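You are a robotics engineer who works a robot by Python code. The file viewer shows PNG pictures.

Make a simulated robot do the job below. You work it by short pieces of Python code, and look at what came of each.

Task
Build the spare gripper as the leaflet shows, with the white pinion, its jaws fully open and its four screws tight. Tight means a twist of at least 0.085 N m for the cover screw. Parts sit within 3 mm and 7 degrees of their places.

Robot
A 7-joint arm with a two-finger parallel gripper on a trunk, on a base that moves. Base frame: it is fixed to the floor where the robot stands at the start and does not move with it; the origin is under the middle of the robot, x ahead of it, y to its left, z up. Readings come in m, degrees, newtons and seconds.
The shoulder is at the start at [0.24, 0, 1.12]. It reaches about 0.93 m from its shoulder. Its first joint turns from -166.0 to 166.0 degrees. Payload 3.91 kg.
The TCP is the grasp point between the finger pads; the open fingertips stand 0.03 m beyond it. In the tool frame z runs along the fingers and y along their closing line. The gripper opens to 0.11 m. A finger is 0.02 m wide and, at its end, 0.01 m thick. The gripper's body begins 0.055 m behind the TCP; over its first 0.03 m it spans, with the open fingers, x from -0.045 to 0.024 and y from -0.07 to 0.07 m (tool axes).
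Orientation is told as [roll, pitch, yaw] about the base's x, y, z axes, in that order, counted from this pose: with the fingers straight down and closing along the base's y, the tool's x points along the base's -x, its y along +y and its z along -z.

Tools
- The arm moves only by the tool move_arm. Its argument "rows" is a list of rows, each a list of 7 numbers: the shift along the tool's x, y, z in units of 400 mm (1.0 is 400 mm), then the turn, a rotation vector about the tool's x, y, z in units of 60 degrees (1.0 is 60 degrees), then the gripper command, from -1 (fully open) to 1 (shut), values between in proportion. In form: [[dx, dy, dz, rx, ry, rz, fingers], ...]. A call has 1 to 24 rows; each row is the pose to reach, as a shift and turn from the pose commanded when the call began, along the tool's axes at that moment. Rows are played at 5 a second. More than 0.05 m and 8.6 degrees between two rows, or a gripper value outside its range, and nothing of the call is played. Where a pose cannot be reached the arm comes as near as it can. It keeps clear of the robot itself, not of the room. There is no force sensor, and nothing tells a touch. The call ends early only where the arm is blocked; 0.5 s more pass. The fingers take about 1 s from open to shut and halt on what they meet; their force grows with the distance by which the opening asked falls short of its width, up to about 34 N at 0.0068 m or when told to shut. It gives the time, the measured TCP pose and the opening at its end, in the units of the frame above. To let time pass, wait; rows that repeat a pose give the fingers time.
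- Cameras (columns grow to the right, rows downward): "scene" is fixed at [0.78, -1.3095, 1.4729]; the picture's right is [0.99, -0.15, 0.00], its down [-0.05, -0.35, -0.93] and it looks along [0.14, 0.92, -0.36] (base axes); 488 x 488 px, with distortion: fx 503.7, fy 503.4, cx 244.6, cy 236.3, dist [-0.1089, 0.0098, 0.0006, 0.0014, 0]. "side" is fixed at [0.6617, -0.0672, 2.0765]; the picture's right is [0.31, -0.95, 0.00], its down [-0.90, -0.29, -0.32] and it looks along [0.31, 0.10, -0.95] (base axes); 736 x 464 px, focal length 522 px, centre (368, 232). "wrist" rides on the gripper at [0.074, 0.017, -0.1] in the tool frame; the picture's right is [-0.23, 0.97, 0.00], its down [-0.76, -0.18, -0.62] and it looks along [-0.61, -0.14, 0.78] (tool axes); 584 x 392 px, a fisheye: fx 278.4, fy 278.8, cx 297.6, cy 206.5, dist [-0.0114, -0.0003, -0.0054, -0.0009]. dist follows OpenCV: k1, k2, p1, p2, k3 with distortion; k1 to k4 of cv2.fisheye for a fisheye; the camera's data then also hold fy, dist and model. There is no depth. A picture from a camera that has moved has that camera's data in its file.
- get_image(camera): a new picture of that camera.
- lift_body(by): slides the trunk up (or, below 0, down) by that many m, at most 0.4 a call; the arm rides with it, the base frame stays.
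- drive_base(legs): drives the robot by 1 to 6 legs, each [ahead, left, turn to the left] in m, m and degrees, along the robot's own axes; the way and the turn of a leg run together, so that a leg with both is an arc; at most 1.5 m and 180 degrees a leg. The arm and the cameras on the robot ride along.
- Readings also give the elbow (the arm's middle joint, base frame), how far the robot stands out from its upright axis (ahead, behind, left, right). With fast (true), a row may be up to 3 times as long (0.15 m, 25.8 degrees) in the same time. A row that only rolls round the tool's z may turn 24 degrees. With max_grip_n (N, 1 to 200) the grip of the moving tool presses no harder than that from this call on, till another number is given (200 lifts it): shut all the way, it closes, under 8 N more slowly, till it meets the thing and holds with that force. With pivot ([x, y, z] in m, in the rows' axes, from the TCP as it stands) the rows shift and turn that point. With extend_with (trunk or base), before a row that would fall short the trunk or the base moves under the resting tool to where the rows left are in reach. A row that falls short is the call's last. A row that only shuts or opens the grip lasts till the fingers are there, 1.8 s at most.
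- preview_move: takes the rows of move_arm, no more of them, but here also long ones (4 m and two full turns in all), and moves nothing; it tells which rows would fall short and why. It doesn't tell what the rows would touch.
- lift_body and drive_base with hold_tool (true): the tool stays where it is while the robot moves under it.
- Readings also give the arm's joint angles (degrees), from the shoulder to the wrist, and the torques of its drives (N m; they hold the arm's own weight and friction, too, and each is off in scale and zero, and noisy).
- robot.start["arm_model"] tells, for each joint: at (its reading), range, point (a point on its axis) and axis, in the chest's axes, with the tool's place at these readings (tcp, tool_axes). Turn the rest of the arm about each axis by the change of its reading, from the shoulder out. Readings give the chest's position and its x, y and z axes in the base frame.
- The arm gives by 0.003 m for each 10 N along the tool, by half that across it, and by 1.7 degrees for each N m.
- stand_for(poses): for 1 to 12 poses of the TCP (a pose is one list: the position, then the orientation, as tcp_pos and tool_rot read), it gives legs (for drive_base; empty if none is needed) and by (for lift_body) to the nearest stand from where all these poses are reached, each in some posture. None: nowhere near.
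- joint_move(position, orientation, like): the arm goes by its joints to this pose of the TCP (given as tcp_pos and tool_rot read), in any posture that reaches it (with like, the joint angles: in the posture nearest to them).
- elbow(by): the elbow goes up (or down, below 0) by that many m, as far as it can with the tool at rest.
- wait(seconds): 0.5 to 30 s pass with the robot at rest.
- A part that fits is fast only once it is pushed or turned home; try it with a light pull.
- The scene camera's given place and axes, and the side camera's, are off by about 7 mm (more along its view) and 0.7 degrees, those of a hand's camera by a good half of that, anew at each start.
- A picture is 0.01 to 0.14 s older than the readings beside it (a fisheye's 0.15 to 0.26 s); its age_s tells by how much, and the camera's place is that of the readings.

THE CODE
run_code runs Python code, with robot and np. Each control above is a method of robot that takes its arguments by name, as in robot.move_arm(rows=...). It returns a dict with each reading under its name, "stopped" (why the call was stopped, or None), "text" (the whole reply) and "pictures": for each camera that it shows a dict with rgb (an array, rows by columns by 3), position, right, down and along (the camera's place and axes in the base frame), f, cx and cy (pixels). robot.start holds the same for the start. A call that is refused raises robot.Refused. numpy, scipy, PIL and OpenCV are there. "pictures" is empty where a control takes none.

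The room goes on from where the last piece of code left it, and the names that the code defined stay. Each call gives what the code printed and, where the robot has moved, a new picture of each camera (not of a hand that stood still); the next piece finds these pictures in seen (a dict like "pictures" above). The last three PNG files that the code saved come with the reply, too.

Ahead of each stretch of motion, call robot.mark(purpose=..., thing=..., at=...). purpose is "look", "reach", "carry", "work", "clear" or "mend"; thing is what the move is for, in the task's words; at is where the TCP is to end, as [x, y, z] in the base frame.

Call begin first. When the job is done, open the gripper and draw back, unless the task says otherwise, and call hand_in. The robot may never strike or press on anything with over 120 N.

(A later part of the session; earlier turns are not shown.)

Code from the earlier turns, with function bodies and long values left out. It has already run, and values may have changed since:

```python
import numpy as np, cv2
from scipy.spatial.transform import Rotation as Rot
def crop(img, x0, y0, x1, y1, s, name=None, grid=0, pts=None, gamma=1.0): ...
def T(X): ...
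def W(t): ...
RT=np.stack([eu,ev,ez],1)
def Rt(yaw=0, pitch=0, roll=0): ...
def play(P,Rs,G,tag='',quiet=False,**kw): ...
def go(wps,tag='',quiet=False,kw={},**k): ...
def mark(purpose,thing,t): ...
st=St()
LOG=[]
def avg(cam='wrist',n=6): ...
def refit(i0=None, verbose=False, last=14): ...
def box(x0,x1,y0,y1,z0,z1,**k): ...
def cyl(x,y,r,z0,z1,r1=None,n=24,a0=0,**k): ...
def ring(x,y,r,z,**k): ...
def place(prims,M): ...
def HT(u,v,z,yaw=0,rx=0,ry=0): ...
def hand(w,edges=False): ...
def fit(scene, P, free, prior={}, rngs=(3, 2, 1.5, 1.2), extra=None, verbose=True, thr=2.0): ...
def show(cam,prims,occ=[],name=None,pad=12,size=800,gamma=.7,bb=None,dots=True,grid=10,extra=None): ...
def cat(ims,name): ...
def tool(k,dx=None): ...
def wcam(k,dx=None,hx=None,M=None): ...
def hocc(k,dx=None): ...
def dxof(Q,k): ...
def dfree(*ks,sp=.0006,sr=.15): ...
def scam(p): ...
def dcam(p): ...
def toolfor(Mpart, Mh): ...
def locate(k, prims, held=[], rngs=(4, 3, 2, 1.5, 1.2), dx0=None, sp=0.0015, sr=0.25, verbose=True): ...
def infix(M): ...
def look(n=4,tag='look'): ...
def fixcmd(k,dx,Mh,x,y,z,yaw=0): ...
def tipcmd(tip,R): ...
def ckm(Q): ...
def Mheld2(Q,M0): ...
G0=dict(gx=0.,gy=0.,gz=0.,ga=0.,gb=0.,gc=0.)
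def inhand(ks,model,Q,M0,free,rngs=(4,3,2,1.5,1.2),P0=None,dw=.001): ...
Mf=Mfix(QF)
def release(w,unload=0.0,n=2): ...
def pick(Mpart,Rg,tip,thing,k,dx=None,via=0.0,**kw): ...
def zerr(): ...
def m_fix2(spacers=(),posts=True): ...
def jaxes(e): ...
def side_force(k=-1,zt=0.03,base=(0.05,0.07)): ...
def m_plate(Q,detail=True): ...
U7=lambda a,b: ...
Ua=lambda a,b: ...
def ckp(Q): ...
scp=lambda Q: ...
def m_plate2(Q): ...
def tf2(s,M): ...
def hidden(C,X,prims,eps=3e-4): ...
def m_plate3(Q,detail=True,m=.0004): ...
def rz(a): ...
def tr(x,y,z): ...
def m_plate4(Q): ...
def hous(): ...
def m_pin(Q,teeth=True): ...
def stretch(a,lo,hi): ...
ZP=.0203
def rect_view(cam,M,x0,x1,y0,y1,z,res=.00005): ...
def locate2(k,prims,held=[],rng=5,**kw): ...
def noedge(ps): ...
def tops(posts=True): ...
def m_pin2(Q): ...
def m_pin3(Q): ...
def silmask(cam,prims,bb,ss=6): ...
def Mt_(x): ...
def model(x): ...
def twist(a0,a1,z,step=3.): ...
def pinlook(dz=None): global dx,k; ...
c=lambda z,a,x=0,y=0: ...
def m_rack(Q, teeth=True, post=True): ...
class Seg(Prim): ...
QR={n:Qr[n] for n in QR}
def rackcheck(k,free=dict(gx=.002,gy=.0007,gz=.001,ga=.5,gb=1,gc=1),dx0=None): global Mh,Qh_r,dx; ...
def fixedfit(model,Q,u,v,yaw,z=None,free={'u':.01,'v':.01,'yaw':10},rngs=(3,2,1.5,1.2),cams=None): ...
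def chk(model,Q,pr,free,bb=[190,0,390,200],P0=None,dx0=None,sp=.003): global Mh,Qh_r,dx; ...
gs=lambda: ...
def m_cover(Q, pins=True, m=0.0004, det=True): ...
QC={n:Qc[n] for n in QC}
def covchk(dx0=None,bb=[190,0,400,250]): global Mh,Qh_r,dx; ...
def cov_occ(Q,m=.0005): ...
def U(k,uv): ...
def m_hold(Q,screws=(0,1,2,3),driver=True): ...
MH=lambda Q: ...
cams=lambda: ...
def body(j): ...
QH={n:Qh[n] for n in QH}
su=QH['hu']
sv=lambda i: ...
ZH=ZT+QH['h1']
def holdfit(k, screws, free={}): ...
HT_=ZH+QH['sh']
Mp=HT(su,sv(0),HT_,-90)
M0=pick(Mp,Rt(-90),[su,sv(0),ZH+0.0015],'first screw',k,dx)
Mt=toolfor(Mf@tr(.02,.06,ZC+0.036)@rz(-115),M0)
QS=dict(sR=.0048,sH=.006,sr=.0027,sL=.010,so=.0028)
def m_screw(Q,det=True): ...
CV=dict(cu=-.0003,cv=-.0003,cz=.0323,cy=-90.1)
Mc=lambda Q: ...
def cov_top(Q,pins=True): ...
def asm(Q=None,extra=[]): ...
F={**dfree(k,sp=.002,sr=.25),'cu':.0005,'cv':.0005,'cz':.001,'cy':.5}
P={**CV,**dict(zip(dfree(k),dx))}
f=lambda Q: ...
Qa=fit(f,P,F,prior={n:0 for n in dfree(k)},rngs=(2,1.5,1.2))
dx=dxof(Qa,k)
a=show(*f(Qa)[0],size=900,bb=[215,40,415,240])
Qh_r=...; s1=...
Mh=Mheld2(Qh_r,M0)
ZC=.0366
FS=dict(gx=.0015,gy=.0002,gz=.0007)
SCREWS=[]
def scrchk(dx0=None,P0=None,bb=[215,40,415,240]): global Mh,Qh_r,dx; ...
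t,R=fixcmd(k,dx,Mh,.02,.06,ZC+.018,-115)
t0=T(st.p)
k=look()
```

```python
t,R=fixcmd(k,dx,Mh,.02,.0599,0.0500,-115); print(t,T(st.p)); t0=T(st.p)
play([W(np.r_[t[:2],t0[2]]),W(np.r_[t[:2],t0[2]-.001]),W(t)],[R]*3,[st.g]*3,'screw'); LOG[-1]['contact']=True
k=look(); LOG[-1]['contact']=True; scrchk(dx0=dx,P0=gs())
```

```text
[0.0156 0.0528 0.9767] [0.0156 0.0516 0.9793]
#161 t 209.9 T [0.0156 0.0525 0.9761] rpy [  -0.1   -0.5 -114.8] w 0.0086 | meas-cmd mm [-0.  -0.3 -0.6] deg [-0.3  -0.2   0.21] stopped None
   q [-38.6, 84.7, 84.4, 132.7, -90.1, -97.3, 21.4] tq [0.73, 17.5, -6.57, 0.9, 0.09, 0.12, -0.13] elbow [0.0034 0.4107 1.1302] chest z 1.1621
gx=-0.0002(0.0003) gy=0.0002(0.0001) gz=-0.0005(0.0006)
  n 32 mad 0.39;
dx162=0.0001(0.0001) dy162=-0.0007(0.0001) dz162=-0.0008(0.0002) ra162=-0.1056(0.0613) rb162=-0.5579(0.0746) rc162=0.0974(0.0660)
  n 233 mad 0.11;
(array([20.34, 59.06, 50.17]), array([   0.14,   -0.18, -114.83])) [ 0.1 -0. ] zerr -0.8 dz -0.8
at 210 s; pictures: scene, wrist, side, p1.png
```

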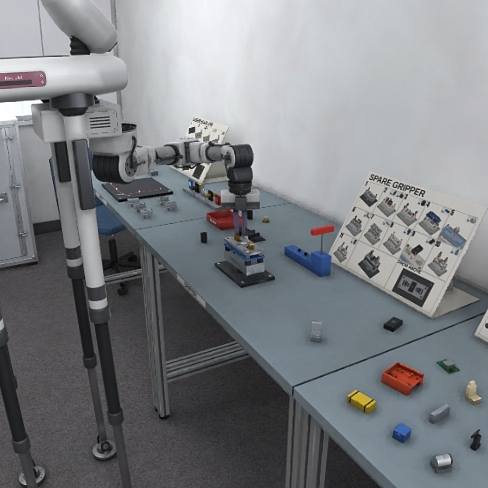

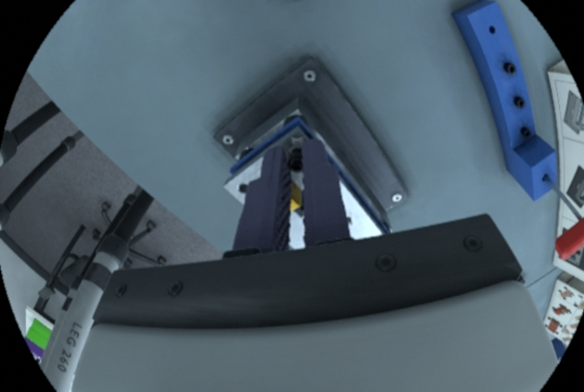

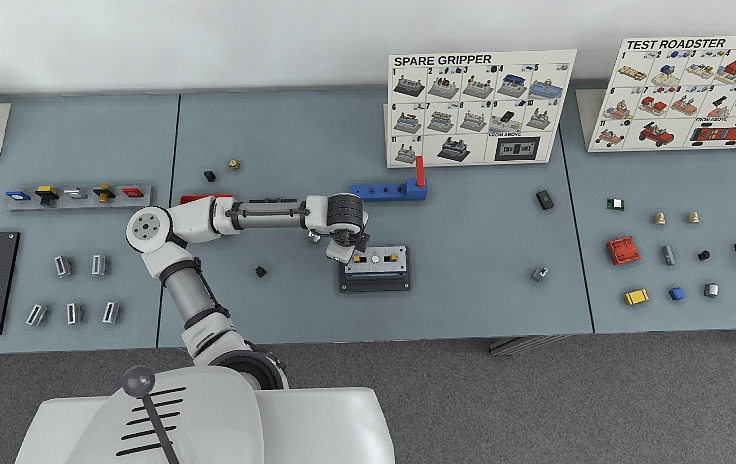

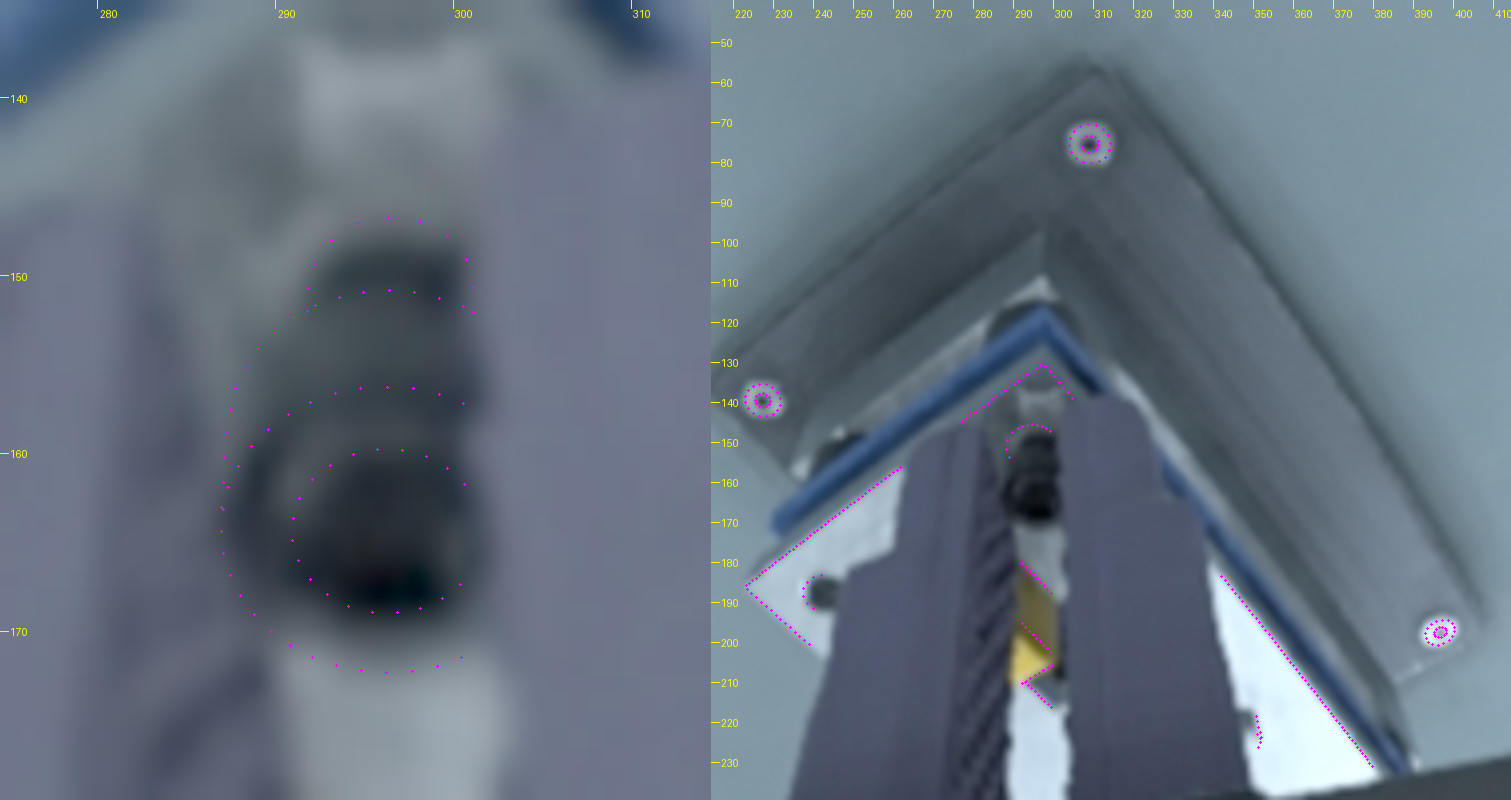

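```python
t,R=fixcmd(k,dx,Mh,.02,.0601,0.0450,-115); print(t,T(st.p)); t0=T(st.p)
play([W(np.r_[t[:2],t0[2]-.001]),W(np.r_[t[:2],t0[2]-.003]),W(t)],[R]*3,[st.g]*3,'screw'); LOG[-1]['contact']=True
k=look(); LOG[-1]['contact']=True; scrchk(dx0=dx,P0=gs())
```

```text
[0.0153 0.0538 0.9715] [0.0156 0.0528 0.9767]
#163 t 211.2 T [0.0145 0.0527 0.9726] rpy [  -0.6   -0.5 -115.3] w 0.0087 | meas-cmd mm [-0.8 -1.1  1.1] deg [-0.3   0.2  -0.12] stopped None
   q [-38.7, 84.4, 84.9, 132.6, -89.9, -97.3, 22.1] tq [-0.51, 16.86, -6.01, 0.85, 0.19, -0.16, 0.02] elbow [0.0012 0.4116 1.1323] chest z 1.1621
gx=-0.0006(0.0004) gy=0.0002(0.0001) gz=-0.0002(0.0006)
  n 31 mad 0.50;
dx164=-0.0002(0.0001) dy164=-0.0010(0.0001) dz164=0.0004(0.0002) ra164=-0.1713(0.0604) rb164=-0.2310(0.0732) rc164=-0.1755(0.0680)
  n 219 mad 0.11;
(array([19.82, 60.19, 46.45]), array([  -0.27,   -0.2 , -115.27])) [-0.1 -1.6] zerr 0.7 dz 0.4
at 212 s; pictures: scene, wrist, side, p1.png
```

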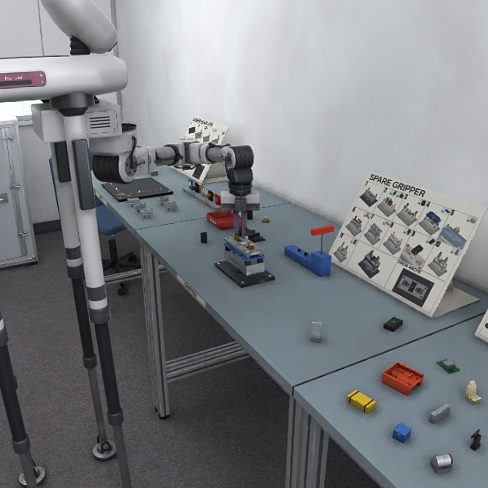

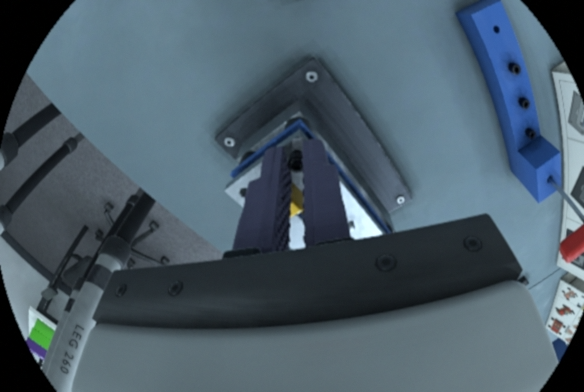

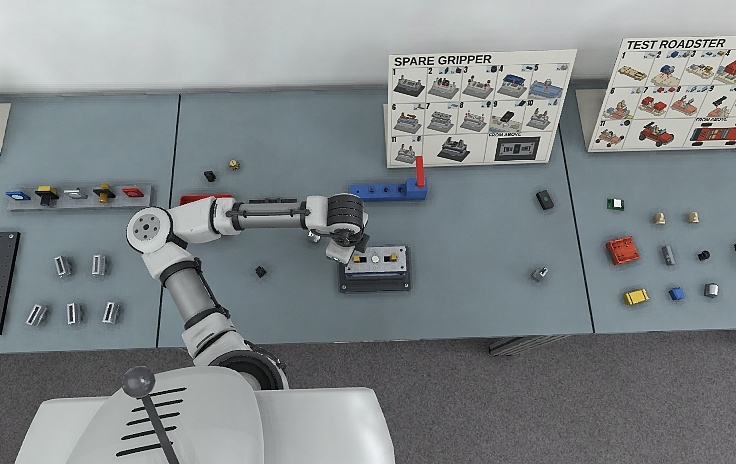

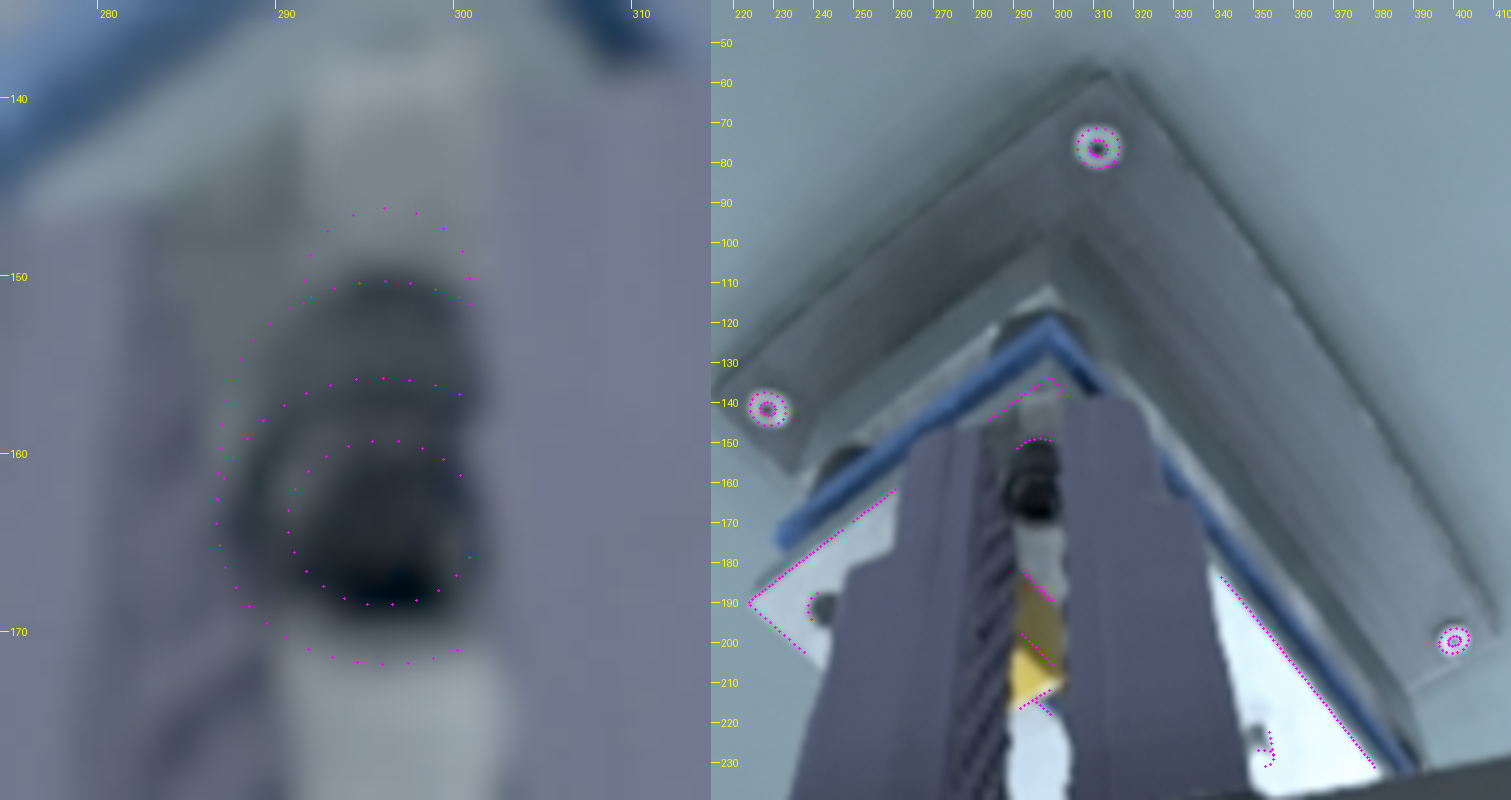

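```python
t0=T(st.p); play([W(t0+[0,-.0002,-.0016])],[st.R],[st.g],'screw'); LOG[-1]['contact']=True
k=look(); LOG[-1]['contact']=True
def scrloc(dx0,bb=[215,40,415,240]):
    global dx
    dx,s_=locate(k,asm(extra=SCREWS),place(m_screw(QS),Mh),dx0=dx0,rngs=(3,2,1.5,1.2),sp=.003)
    print(infix(tool(k,dx)@Mh),side_force(),'zerr',round(zerr()*1000,1),'dz',round(dx[2]*1000,1))
    cat([show(wcam(k,M=np.eye(4)),place(m_screw(QS),Mh),hand(LOG[k]['w']+.001),size=800,bb=[275,135,315,180],gamma=.5),show(*s_,size=800,bb=bb)],'p1.png')
Mh=Mheld2({**G0,'gx':-.0003,'gy':.0001,'gz':-.0004},M0)
scrloc(dx)
```

```text
#165 t 212.4 T [0.0145 0.0527 0.9726] rpy [  -0.4   -0.5 -115.2] w 0.0086 | meas-cmd mm [-0.8 -0.9  2.7] deg [-0.39  0.02 -0.02] stopped None
   q [-38.8, 87.3, 86.1, 132.5, -91.3, -94.4, 22.1] tq [1.15, 16.72, -5.26, 0.68, 0.16, -0.08, -0.07] elbow [0.0017 0.416  1.1468] chest z 1.1626
dx166=-0.0002(0.0001) dy166=-0.0008(0.0001) dz166=0.0020(0.0002) ra166=0.0373(0.0600) rb166=-0.4368(0.0740) rc166=-0.1683(0.0683)
  n 213 mad 0.10;
(array([19.67, 59.94, 46.29]), array([  -0.17,    0.08, -115.27])) [-1.1 -1.1] zerr 3.3 dz 2.0
at 213 s; pictures: scene, wrist, side, p1.png
```

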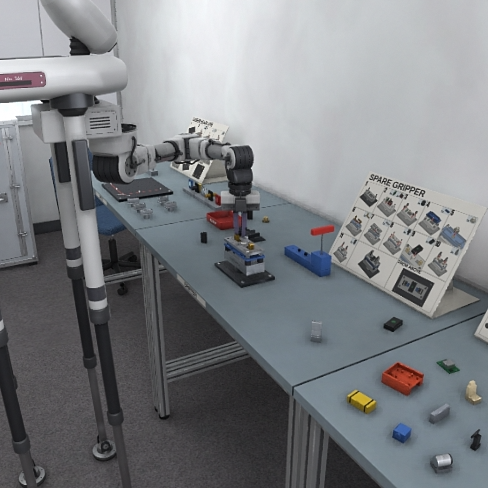

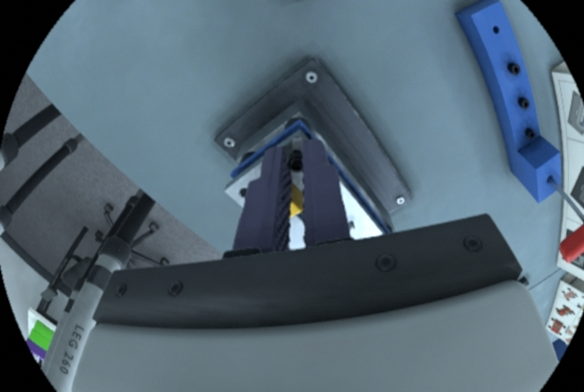

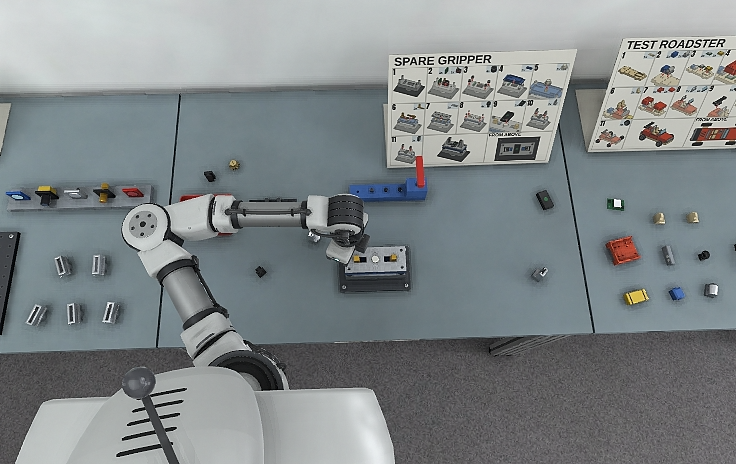

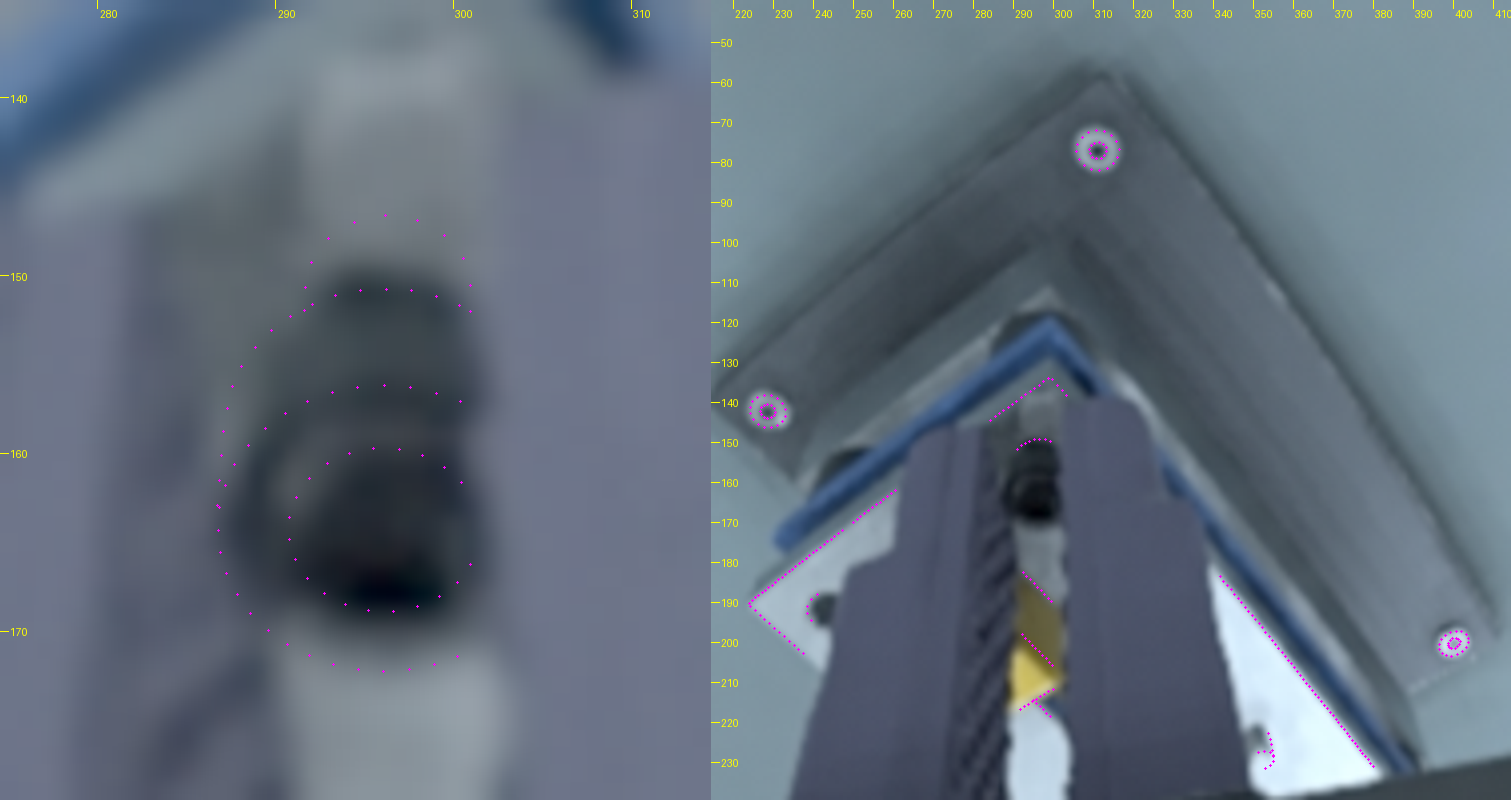

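```python
def spin(deg,step=20,dz=0.,tag='turn',**kw):
    # clockwise seen from above for deg>0, about the vertical through the fingertips' axis
    n=int(np.ceil(abs(deg)/step)); P=[st.p+np.array([0,0,dz*(i+1)/n]) for i in range(n)]
    Rs=[st.R@Rot.from_euler('z',deg*(i+1)/n,degrees=True).as_matrix() for i in range(n)]
    r=play(P,Rs,[st.g]*n,tag,**kw); LOG[-1]['contact']=True; return r
mark('work','first screw',T(st.p))
spin(55,dz=0.0005)
k=look(); LOG[-1]['contact']=True; scrloc(dx)
```

```text
#167 t 214.1 T [0.0141 0.053  0.9724] rpy [  -0.3   -0.5 -170.2] w 0.0086 | meas-cmd mm [-1.2 -0.6  2. ] deg [ 0.1  -0.01 -0.02] stopped None
   q [-38.6, 86.0, 86.5, 132.6, -90.0, -95.4, 76.8] tq [0.86, 17.12, -6.08, 0.52, 0.41, 0.5, 0.05] elbow [0.0018 0.4117 1.1459] chest z 1.167
dx168=0.0001(0.0001) dy168=-0.0009(0.0001) dz168=0.0016(0.0001) ra168=0.2221(0.0676) rb168=-0.3213(0.0631) rc168=-0.2490(0.0514)
  n 570 mad 0.19;
(array([19.99, 59.69, 46.35]), array([  -0.36,   -0.18, -170.34])) [-1.2  2.1] zerr 1.8 dz 1.6
at 215 s; pictures: scene, wrist, side, p1.png
```

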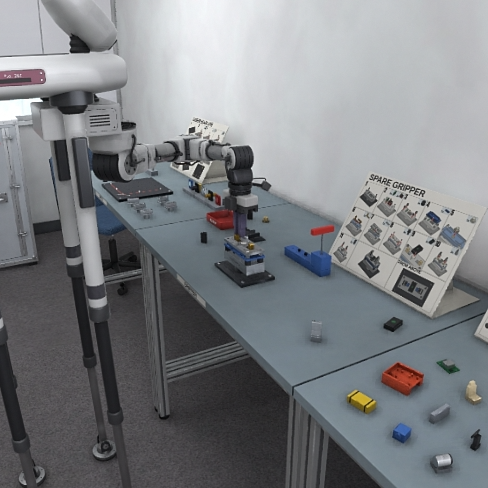

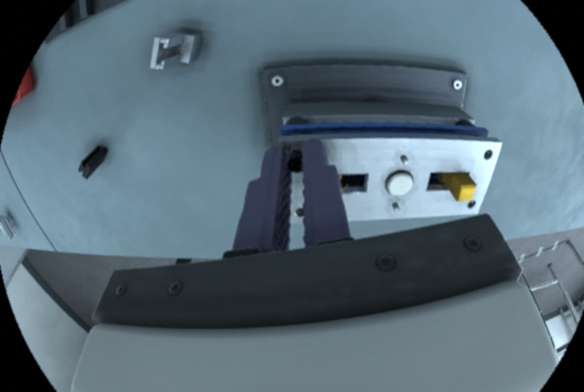

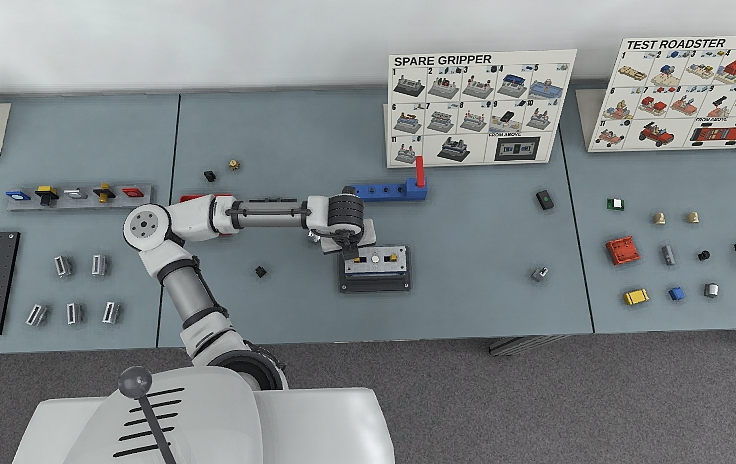

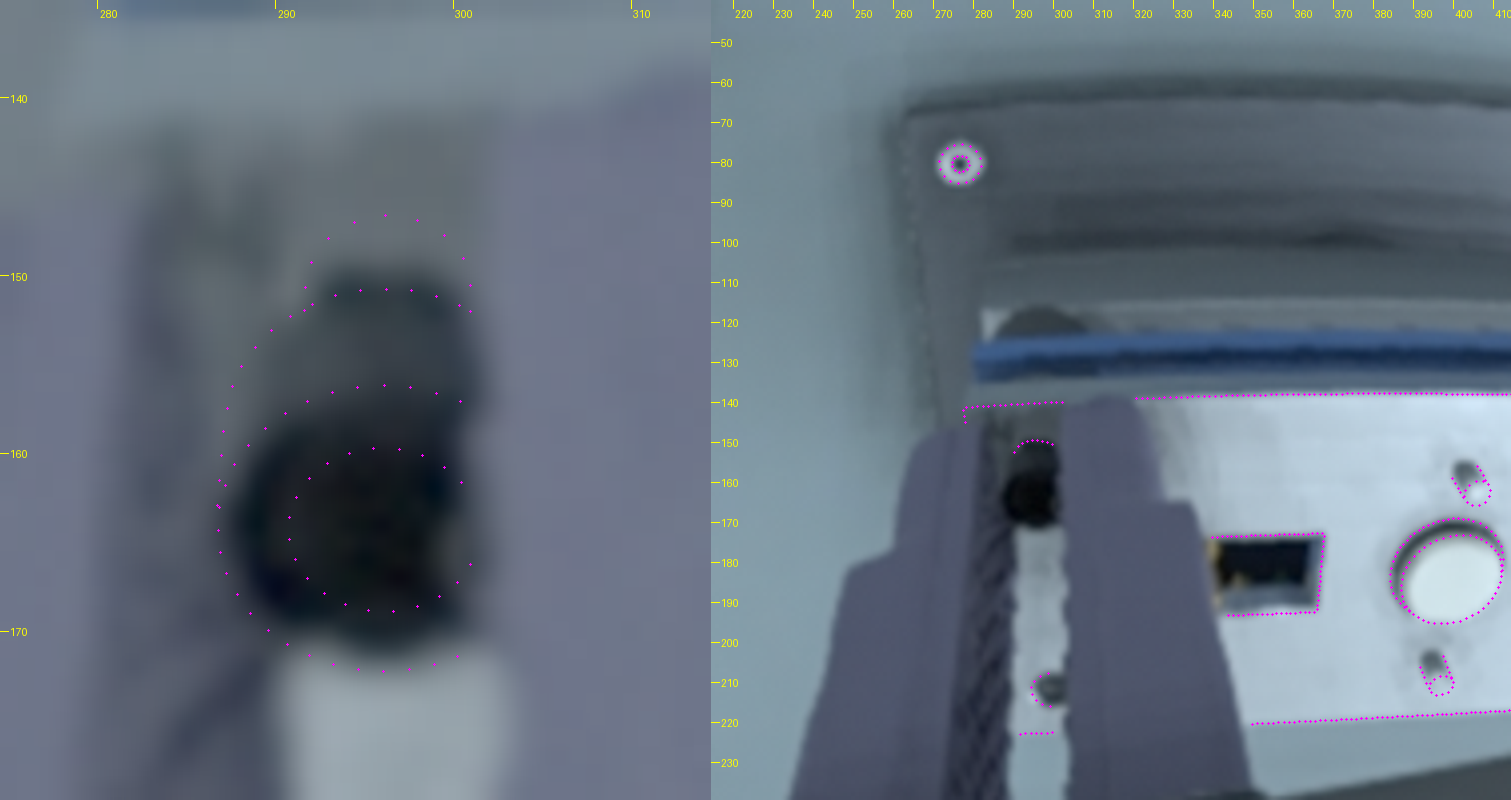

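```python
def to_screw(i,name,prevname,R=None,pre=[]):
    R=Rt(-90) if R is None else R
    hov=tipcmd([su,sv(i),ZH+0.008+0.012],R)
    t0=T(st.p); mark('clear',prevname,t0+[0,0,.03]); release(0.02,0.002,2); mark('reach',name,hov)
    up=-(RT.T@R[:,2])
    go([(t0+[0,0,.03],None)]+pre+[(hov+up*0.05,R,0.022),(hov,R,0.022)],'hover',blend=.025)
    k=look(); refit(); return k
k=to_screw(1,'second screw','first screw')
dx,s_=holdfit(k,(1,2,3))
cs=dcam(avg('side')); cc=scam(avg('scene'))
cat([show(*s_,size=700,bb=[200,60,400,260]),crop(cc['rgb'],215,220,275,280,11.6,grid=10)],'p1.png')
```

```text
#170 t 218.9 T [ 0.1913 -0.0074  0.9252] rpy [  0.1  -0.2 -89.9] w 0.0216 | meas-cmd mm [-0.6  0.2 -0.5] deg [-0.2 -0.1  0.1] stopped None
   q [-23.0, 83.6, 89.7, 95.0, -83.5, -90.7, 18.5] tq [-0.27, 24.38, -8.24, 1.8, 0.07, 0.1, -0.02] elbow [0.0417 0.3225 1.13  ] chest z 1.1706
coarse [-3.5 -2. ]
dx171=0.0015(0.0001) dy171=-0.0018(0.0001) dz171=0.0005(0.0002) ra171=0.1457(0.1629) rb171=-0.4381(0.1306) rc171=-0.0614(0.0527)
  n 313 mad 0.27;
at 219 s; pictures: scene, wrist, side, p1.png
```

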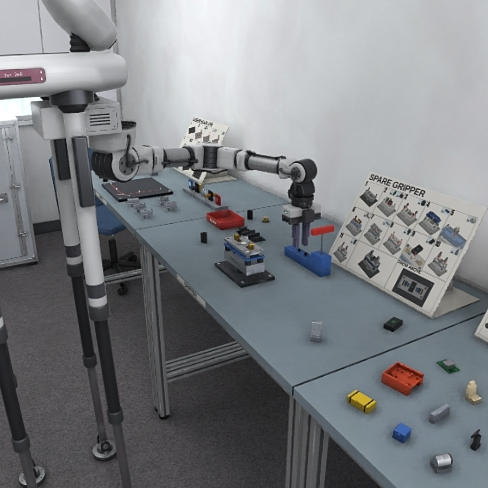

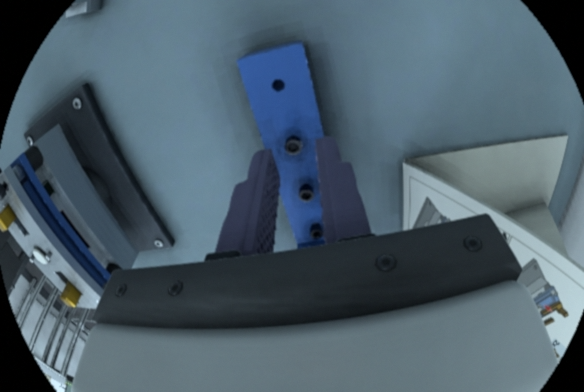

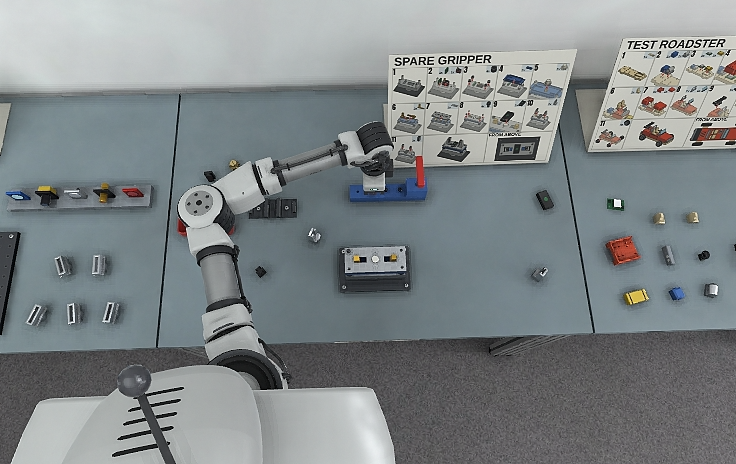

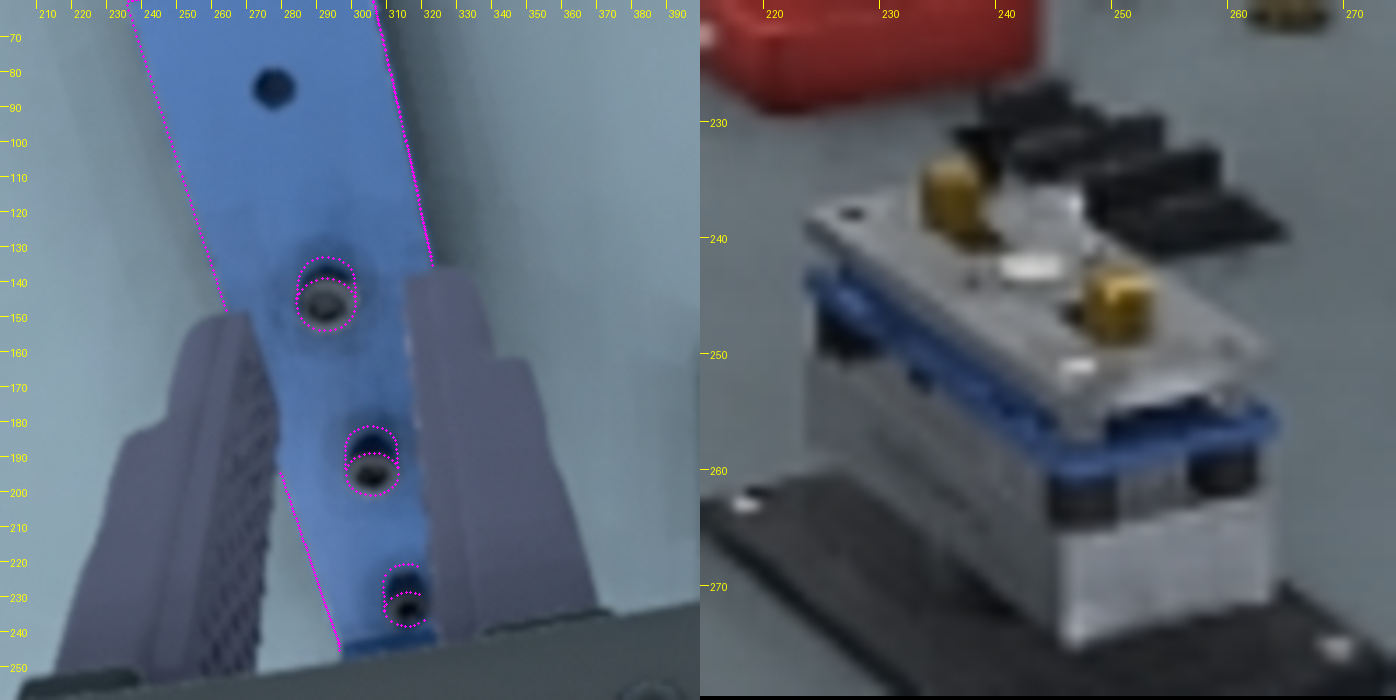

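```python
SCREWS=place(m_screw(QS,False)[:1],tr(.02,.06,.0463)); SCREWS=noedge(SCREWS)
def carry_screw(i,name,x,y,yaw,Rg=None,tipz=.0015):
    global M0,k
    Rg=Rt(-90) if Rg is None else Rg
    M0=pick(HT(su,sv(i),HT_,-90),Rg,[su,sv(i),ZH+tipz],name,k,dx)
    Mt=toolfor(Mf@tr(x,y,ZC+0.0205)@rz(yaw),M0); t=T(Mt[:3,3]); R=Mt[:3,:3]
    assert st.r['grip_width']>0.006
    t0=T(st.p); mark('carry',name,t-[0,0,0.011])
    go([(t0+[0,0,.035],None),(np.r_[t0[:2]*.7+t[:2]*.3+[0,.01*(i>=2)],1.005],None),(np.r_[t[:2],1.006],R),(t,R)],'carry',blend=.02)
    k=look(); refit(); scrchk()
carry_screw(1,'second screw',-.02,-.06,-115)
```

```text
#173 t 221.2 T [ 0.1893 -0.006   0.907 ] rpy [ -0.4  -0.2 -89.9] w 0.009 | meas-cmd mm [-1.1 -0.1  0.2] deg [-0.05 -0.04  0.04] stopped None
   q [-23.3, 82.9, 91.4, 94.8, -83.3, -89.0, 18.7] tq [0.47, 24.1, -8.3, 1.71, 0.0, 0.05, -0.02] elbow [0.0408 0.3248 1.1238] chest z 1.1652
#174 t 223.6 T [-0.0255 -0.069   0.982 ] rpy [   0.2    0.2 -115.2] w 0.0089 | meas-cmd mm [-0.9 -2.2 -0.3] deg [ 0.1  -0.27 -0.12] stopped None
   q [-15.6, 84.8, 84.0, 125.4, -89.0, -98.1, 6.3] tq [0.26, 18.89, -7.51, 0.83, 0.08, 0.05, -0.06] elbow [0.0569 0.2787 1.1384] chest z 1.1652
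gx=0.0000(0.0003) gy=0.0000(0.0001) gz=0.0002(0.0006)
  n 32 mad 0.33;
coarse [-1. -3.]
dx175=-0.0012(0.0001) dy175=-0.0027(0.0001) dz175=-0.0005(0.0001) ra175=0.4743(0.0919) rb175=-0.5251(0.0876) rc175=-0.3257(0.0444)
  n 596 mad 0.20;
(array([-21.22, -62.5 ,  56.67]), array([   0.35,    0.67, -115.33])) [ 0.  -0.3] zerr -0.6 dz -0.5
at 224 s; pictures: scene, wrist, side, p1.png
```

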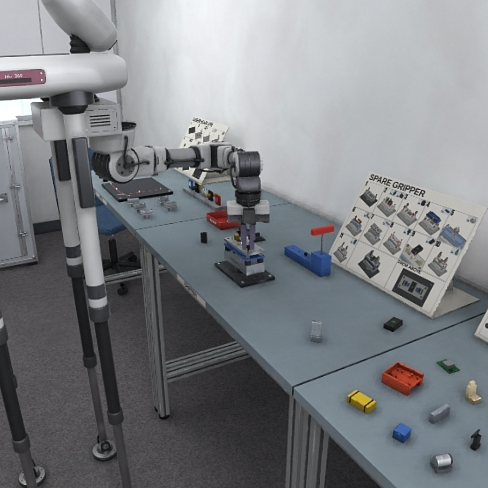

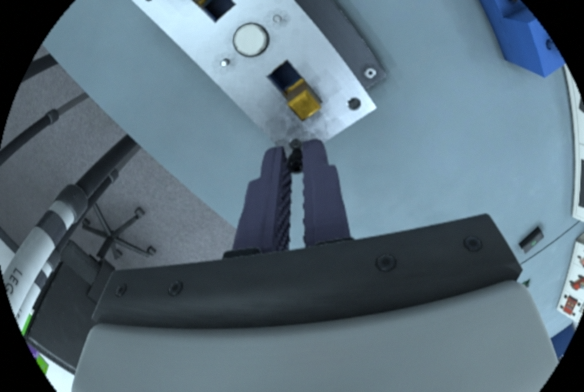

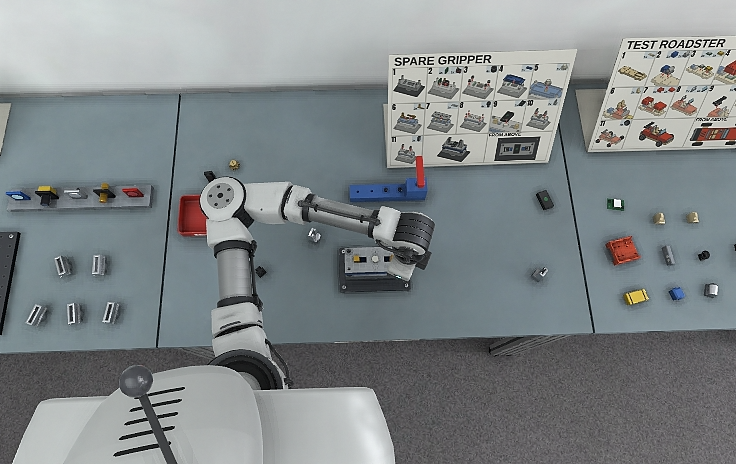

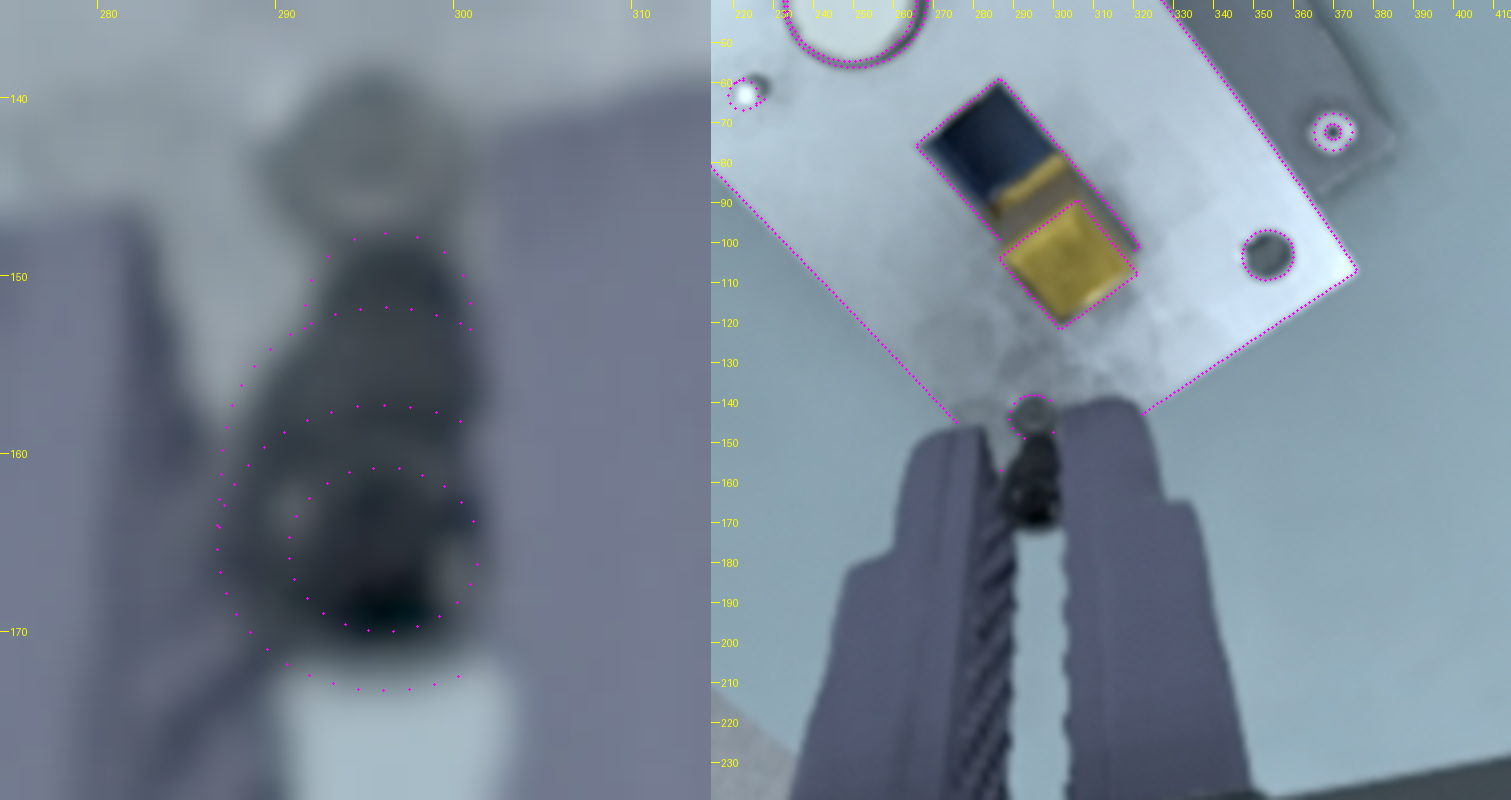

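```python
def scr_step(x,y,z,yaw,gain=1.,contact=False):
    global k
    cur=infix(tool(k,dx)@Mh)[0]/1000
    t,R=fixcmd(k,dx,Mh,cur[0]+(x-cur[0])*gain,cur[1]+(y-cur[1])*gain,z,yaw); t0=T(st.p)
    zs=[t0[2]+(t[2]-t0[2])*a for a in(.2,.6,1.)]
    play([W(np.r_[t[:2],z_]) for z_ in zs],[R]*3,[st.g]*3,'screw',quiet=True); LOG[-1]['contact']=contact
    k=look(); LOG[-1]['contact']=contact; scrloc(dx)
    p=infix(tool(k,dx)@Mh)[0]; return np.hypot(p[0]-x*1000,p[1]-y*1000),p[2]
e,z=scr_step(-.02,-.06,.0530,-115,gain=.85)
if e<0.9:
    e,z=scr_step(-.02,-.06,.0445,-115,contact=True)
```

```text
dx177=-0.0010(0.0001) dy177=-0.0011(0.0001) dz177=-0.0006(0.0001) ra177=0.3524(0.0850) rb177=-0.3142(0.0863) rc177=-0.1450(0.0412)
  n 614 mad 0.12;
(array([-20.03, -58.79,  52.83]), array([  -0.14,   -0.2 , -114.82])) [-0.2  0.2] zerr -1.2 dz -0.6
at 226 s; pictures: scene, wrist, side, p1.png
```

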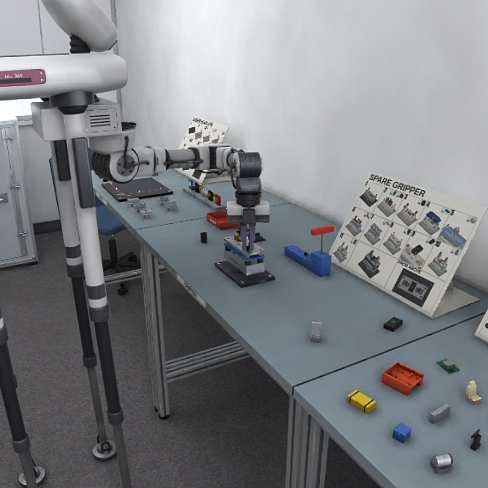

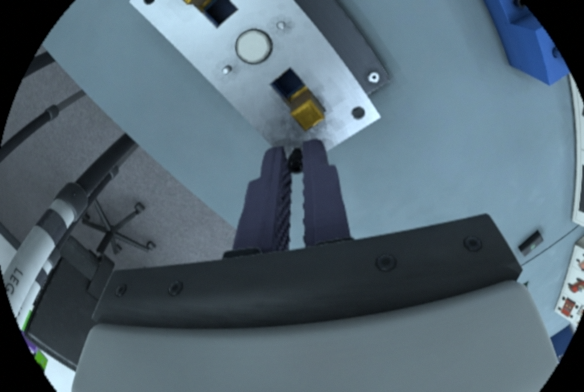

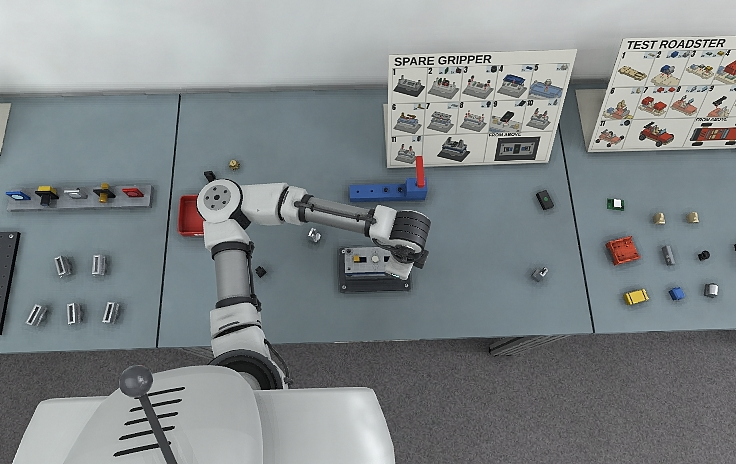

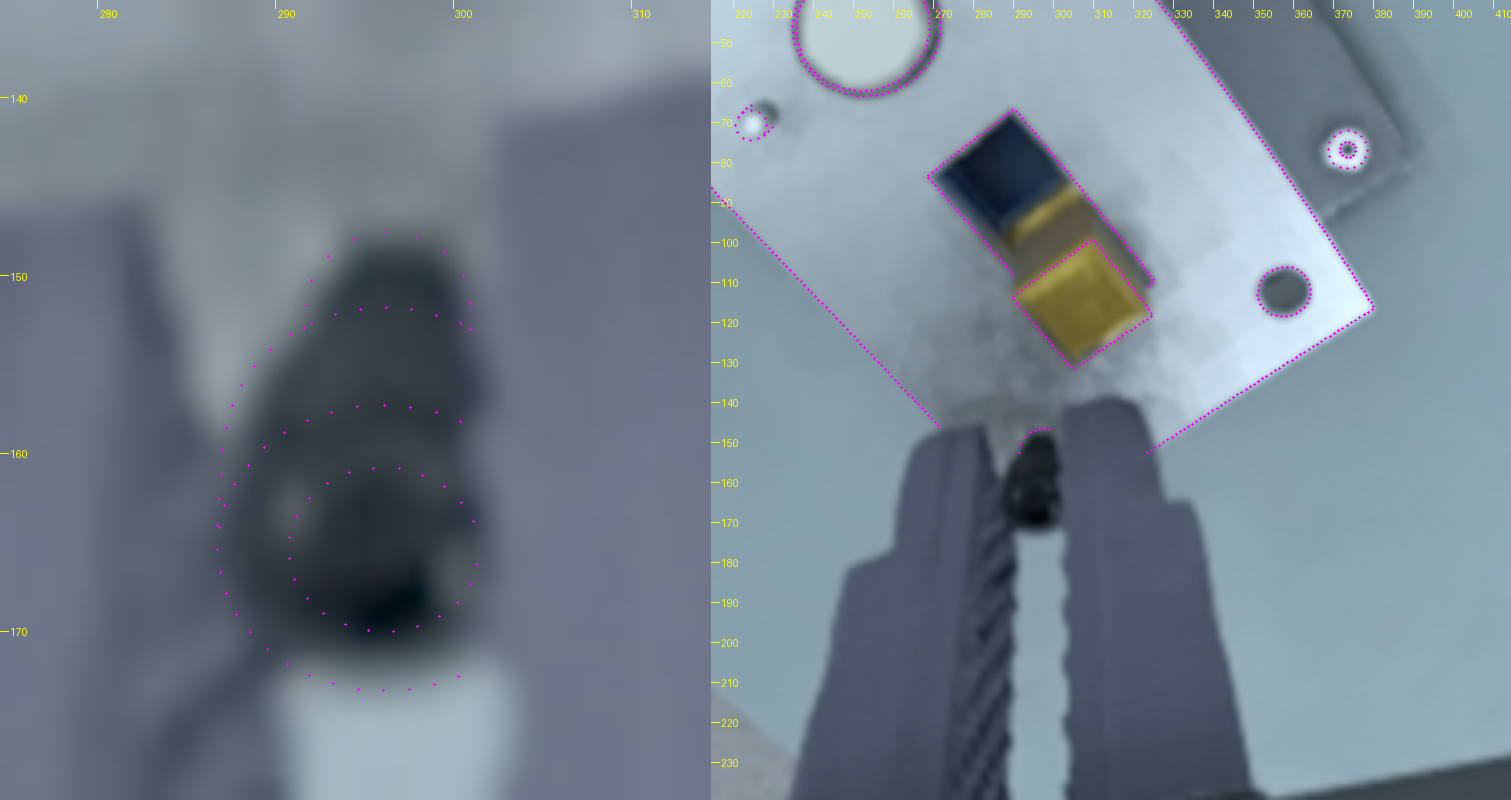

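```python
e,z=scr_step(-.02,-.06,.0500,-115,gain=.7,contact=True)
if e<1.0 and z<51.3:
    e,z=scr_step(-.02,-.06,.0440,-115,gain=.7,contact=True)
```

```text
dx179=-0.0009(0.0001) dy179=-0.0002(0.0001) dz179=0.0003(0.0001) ra179=0.2194(0.0848) rb179=-0.1357(0.0835) rc179=0.0122(0.0411)
  n 626 mad 0.19;
(array([-20.04, -58.81,  50.97]), array([  -0.11,   -0.2 , -114.84])) [ 0.2 -0.6] zerr 0.3 dz 0.3
at 227 s; pictures: scene, wrist, side, p1.png
```

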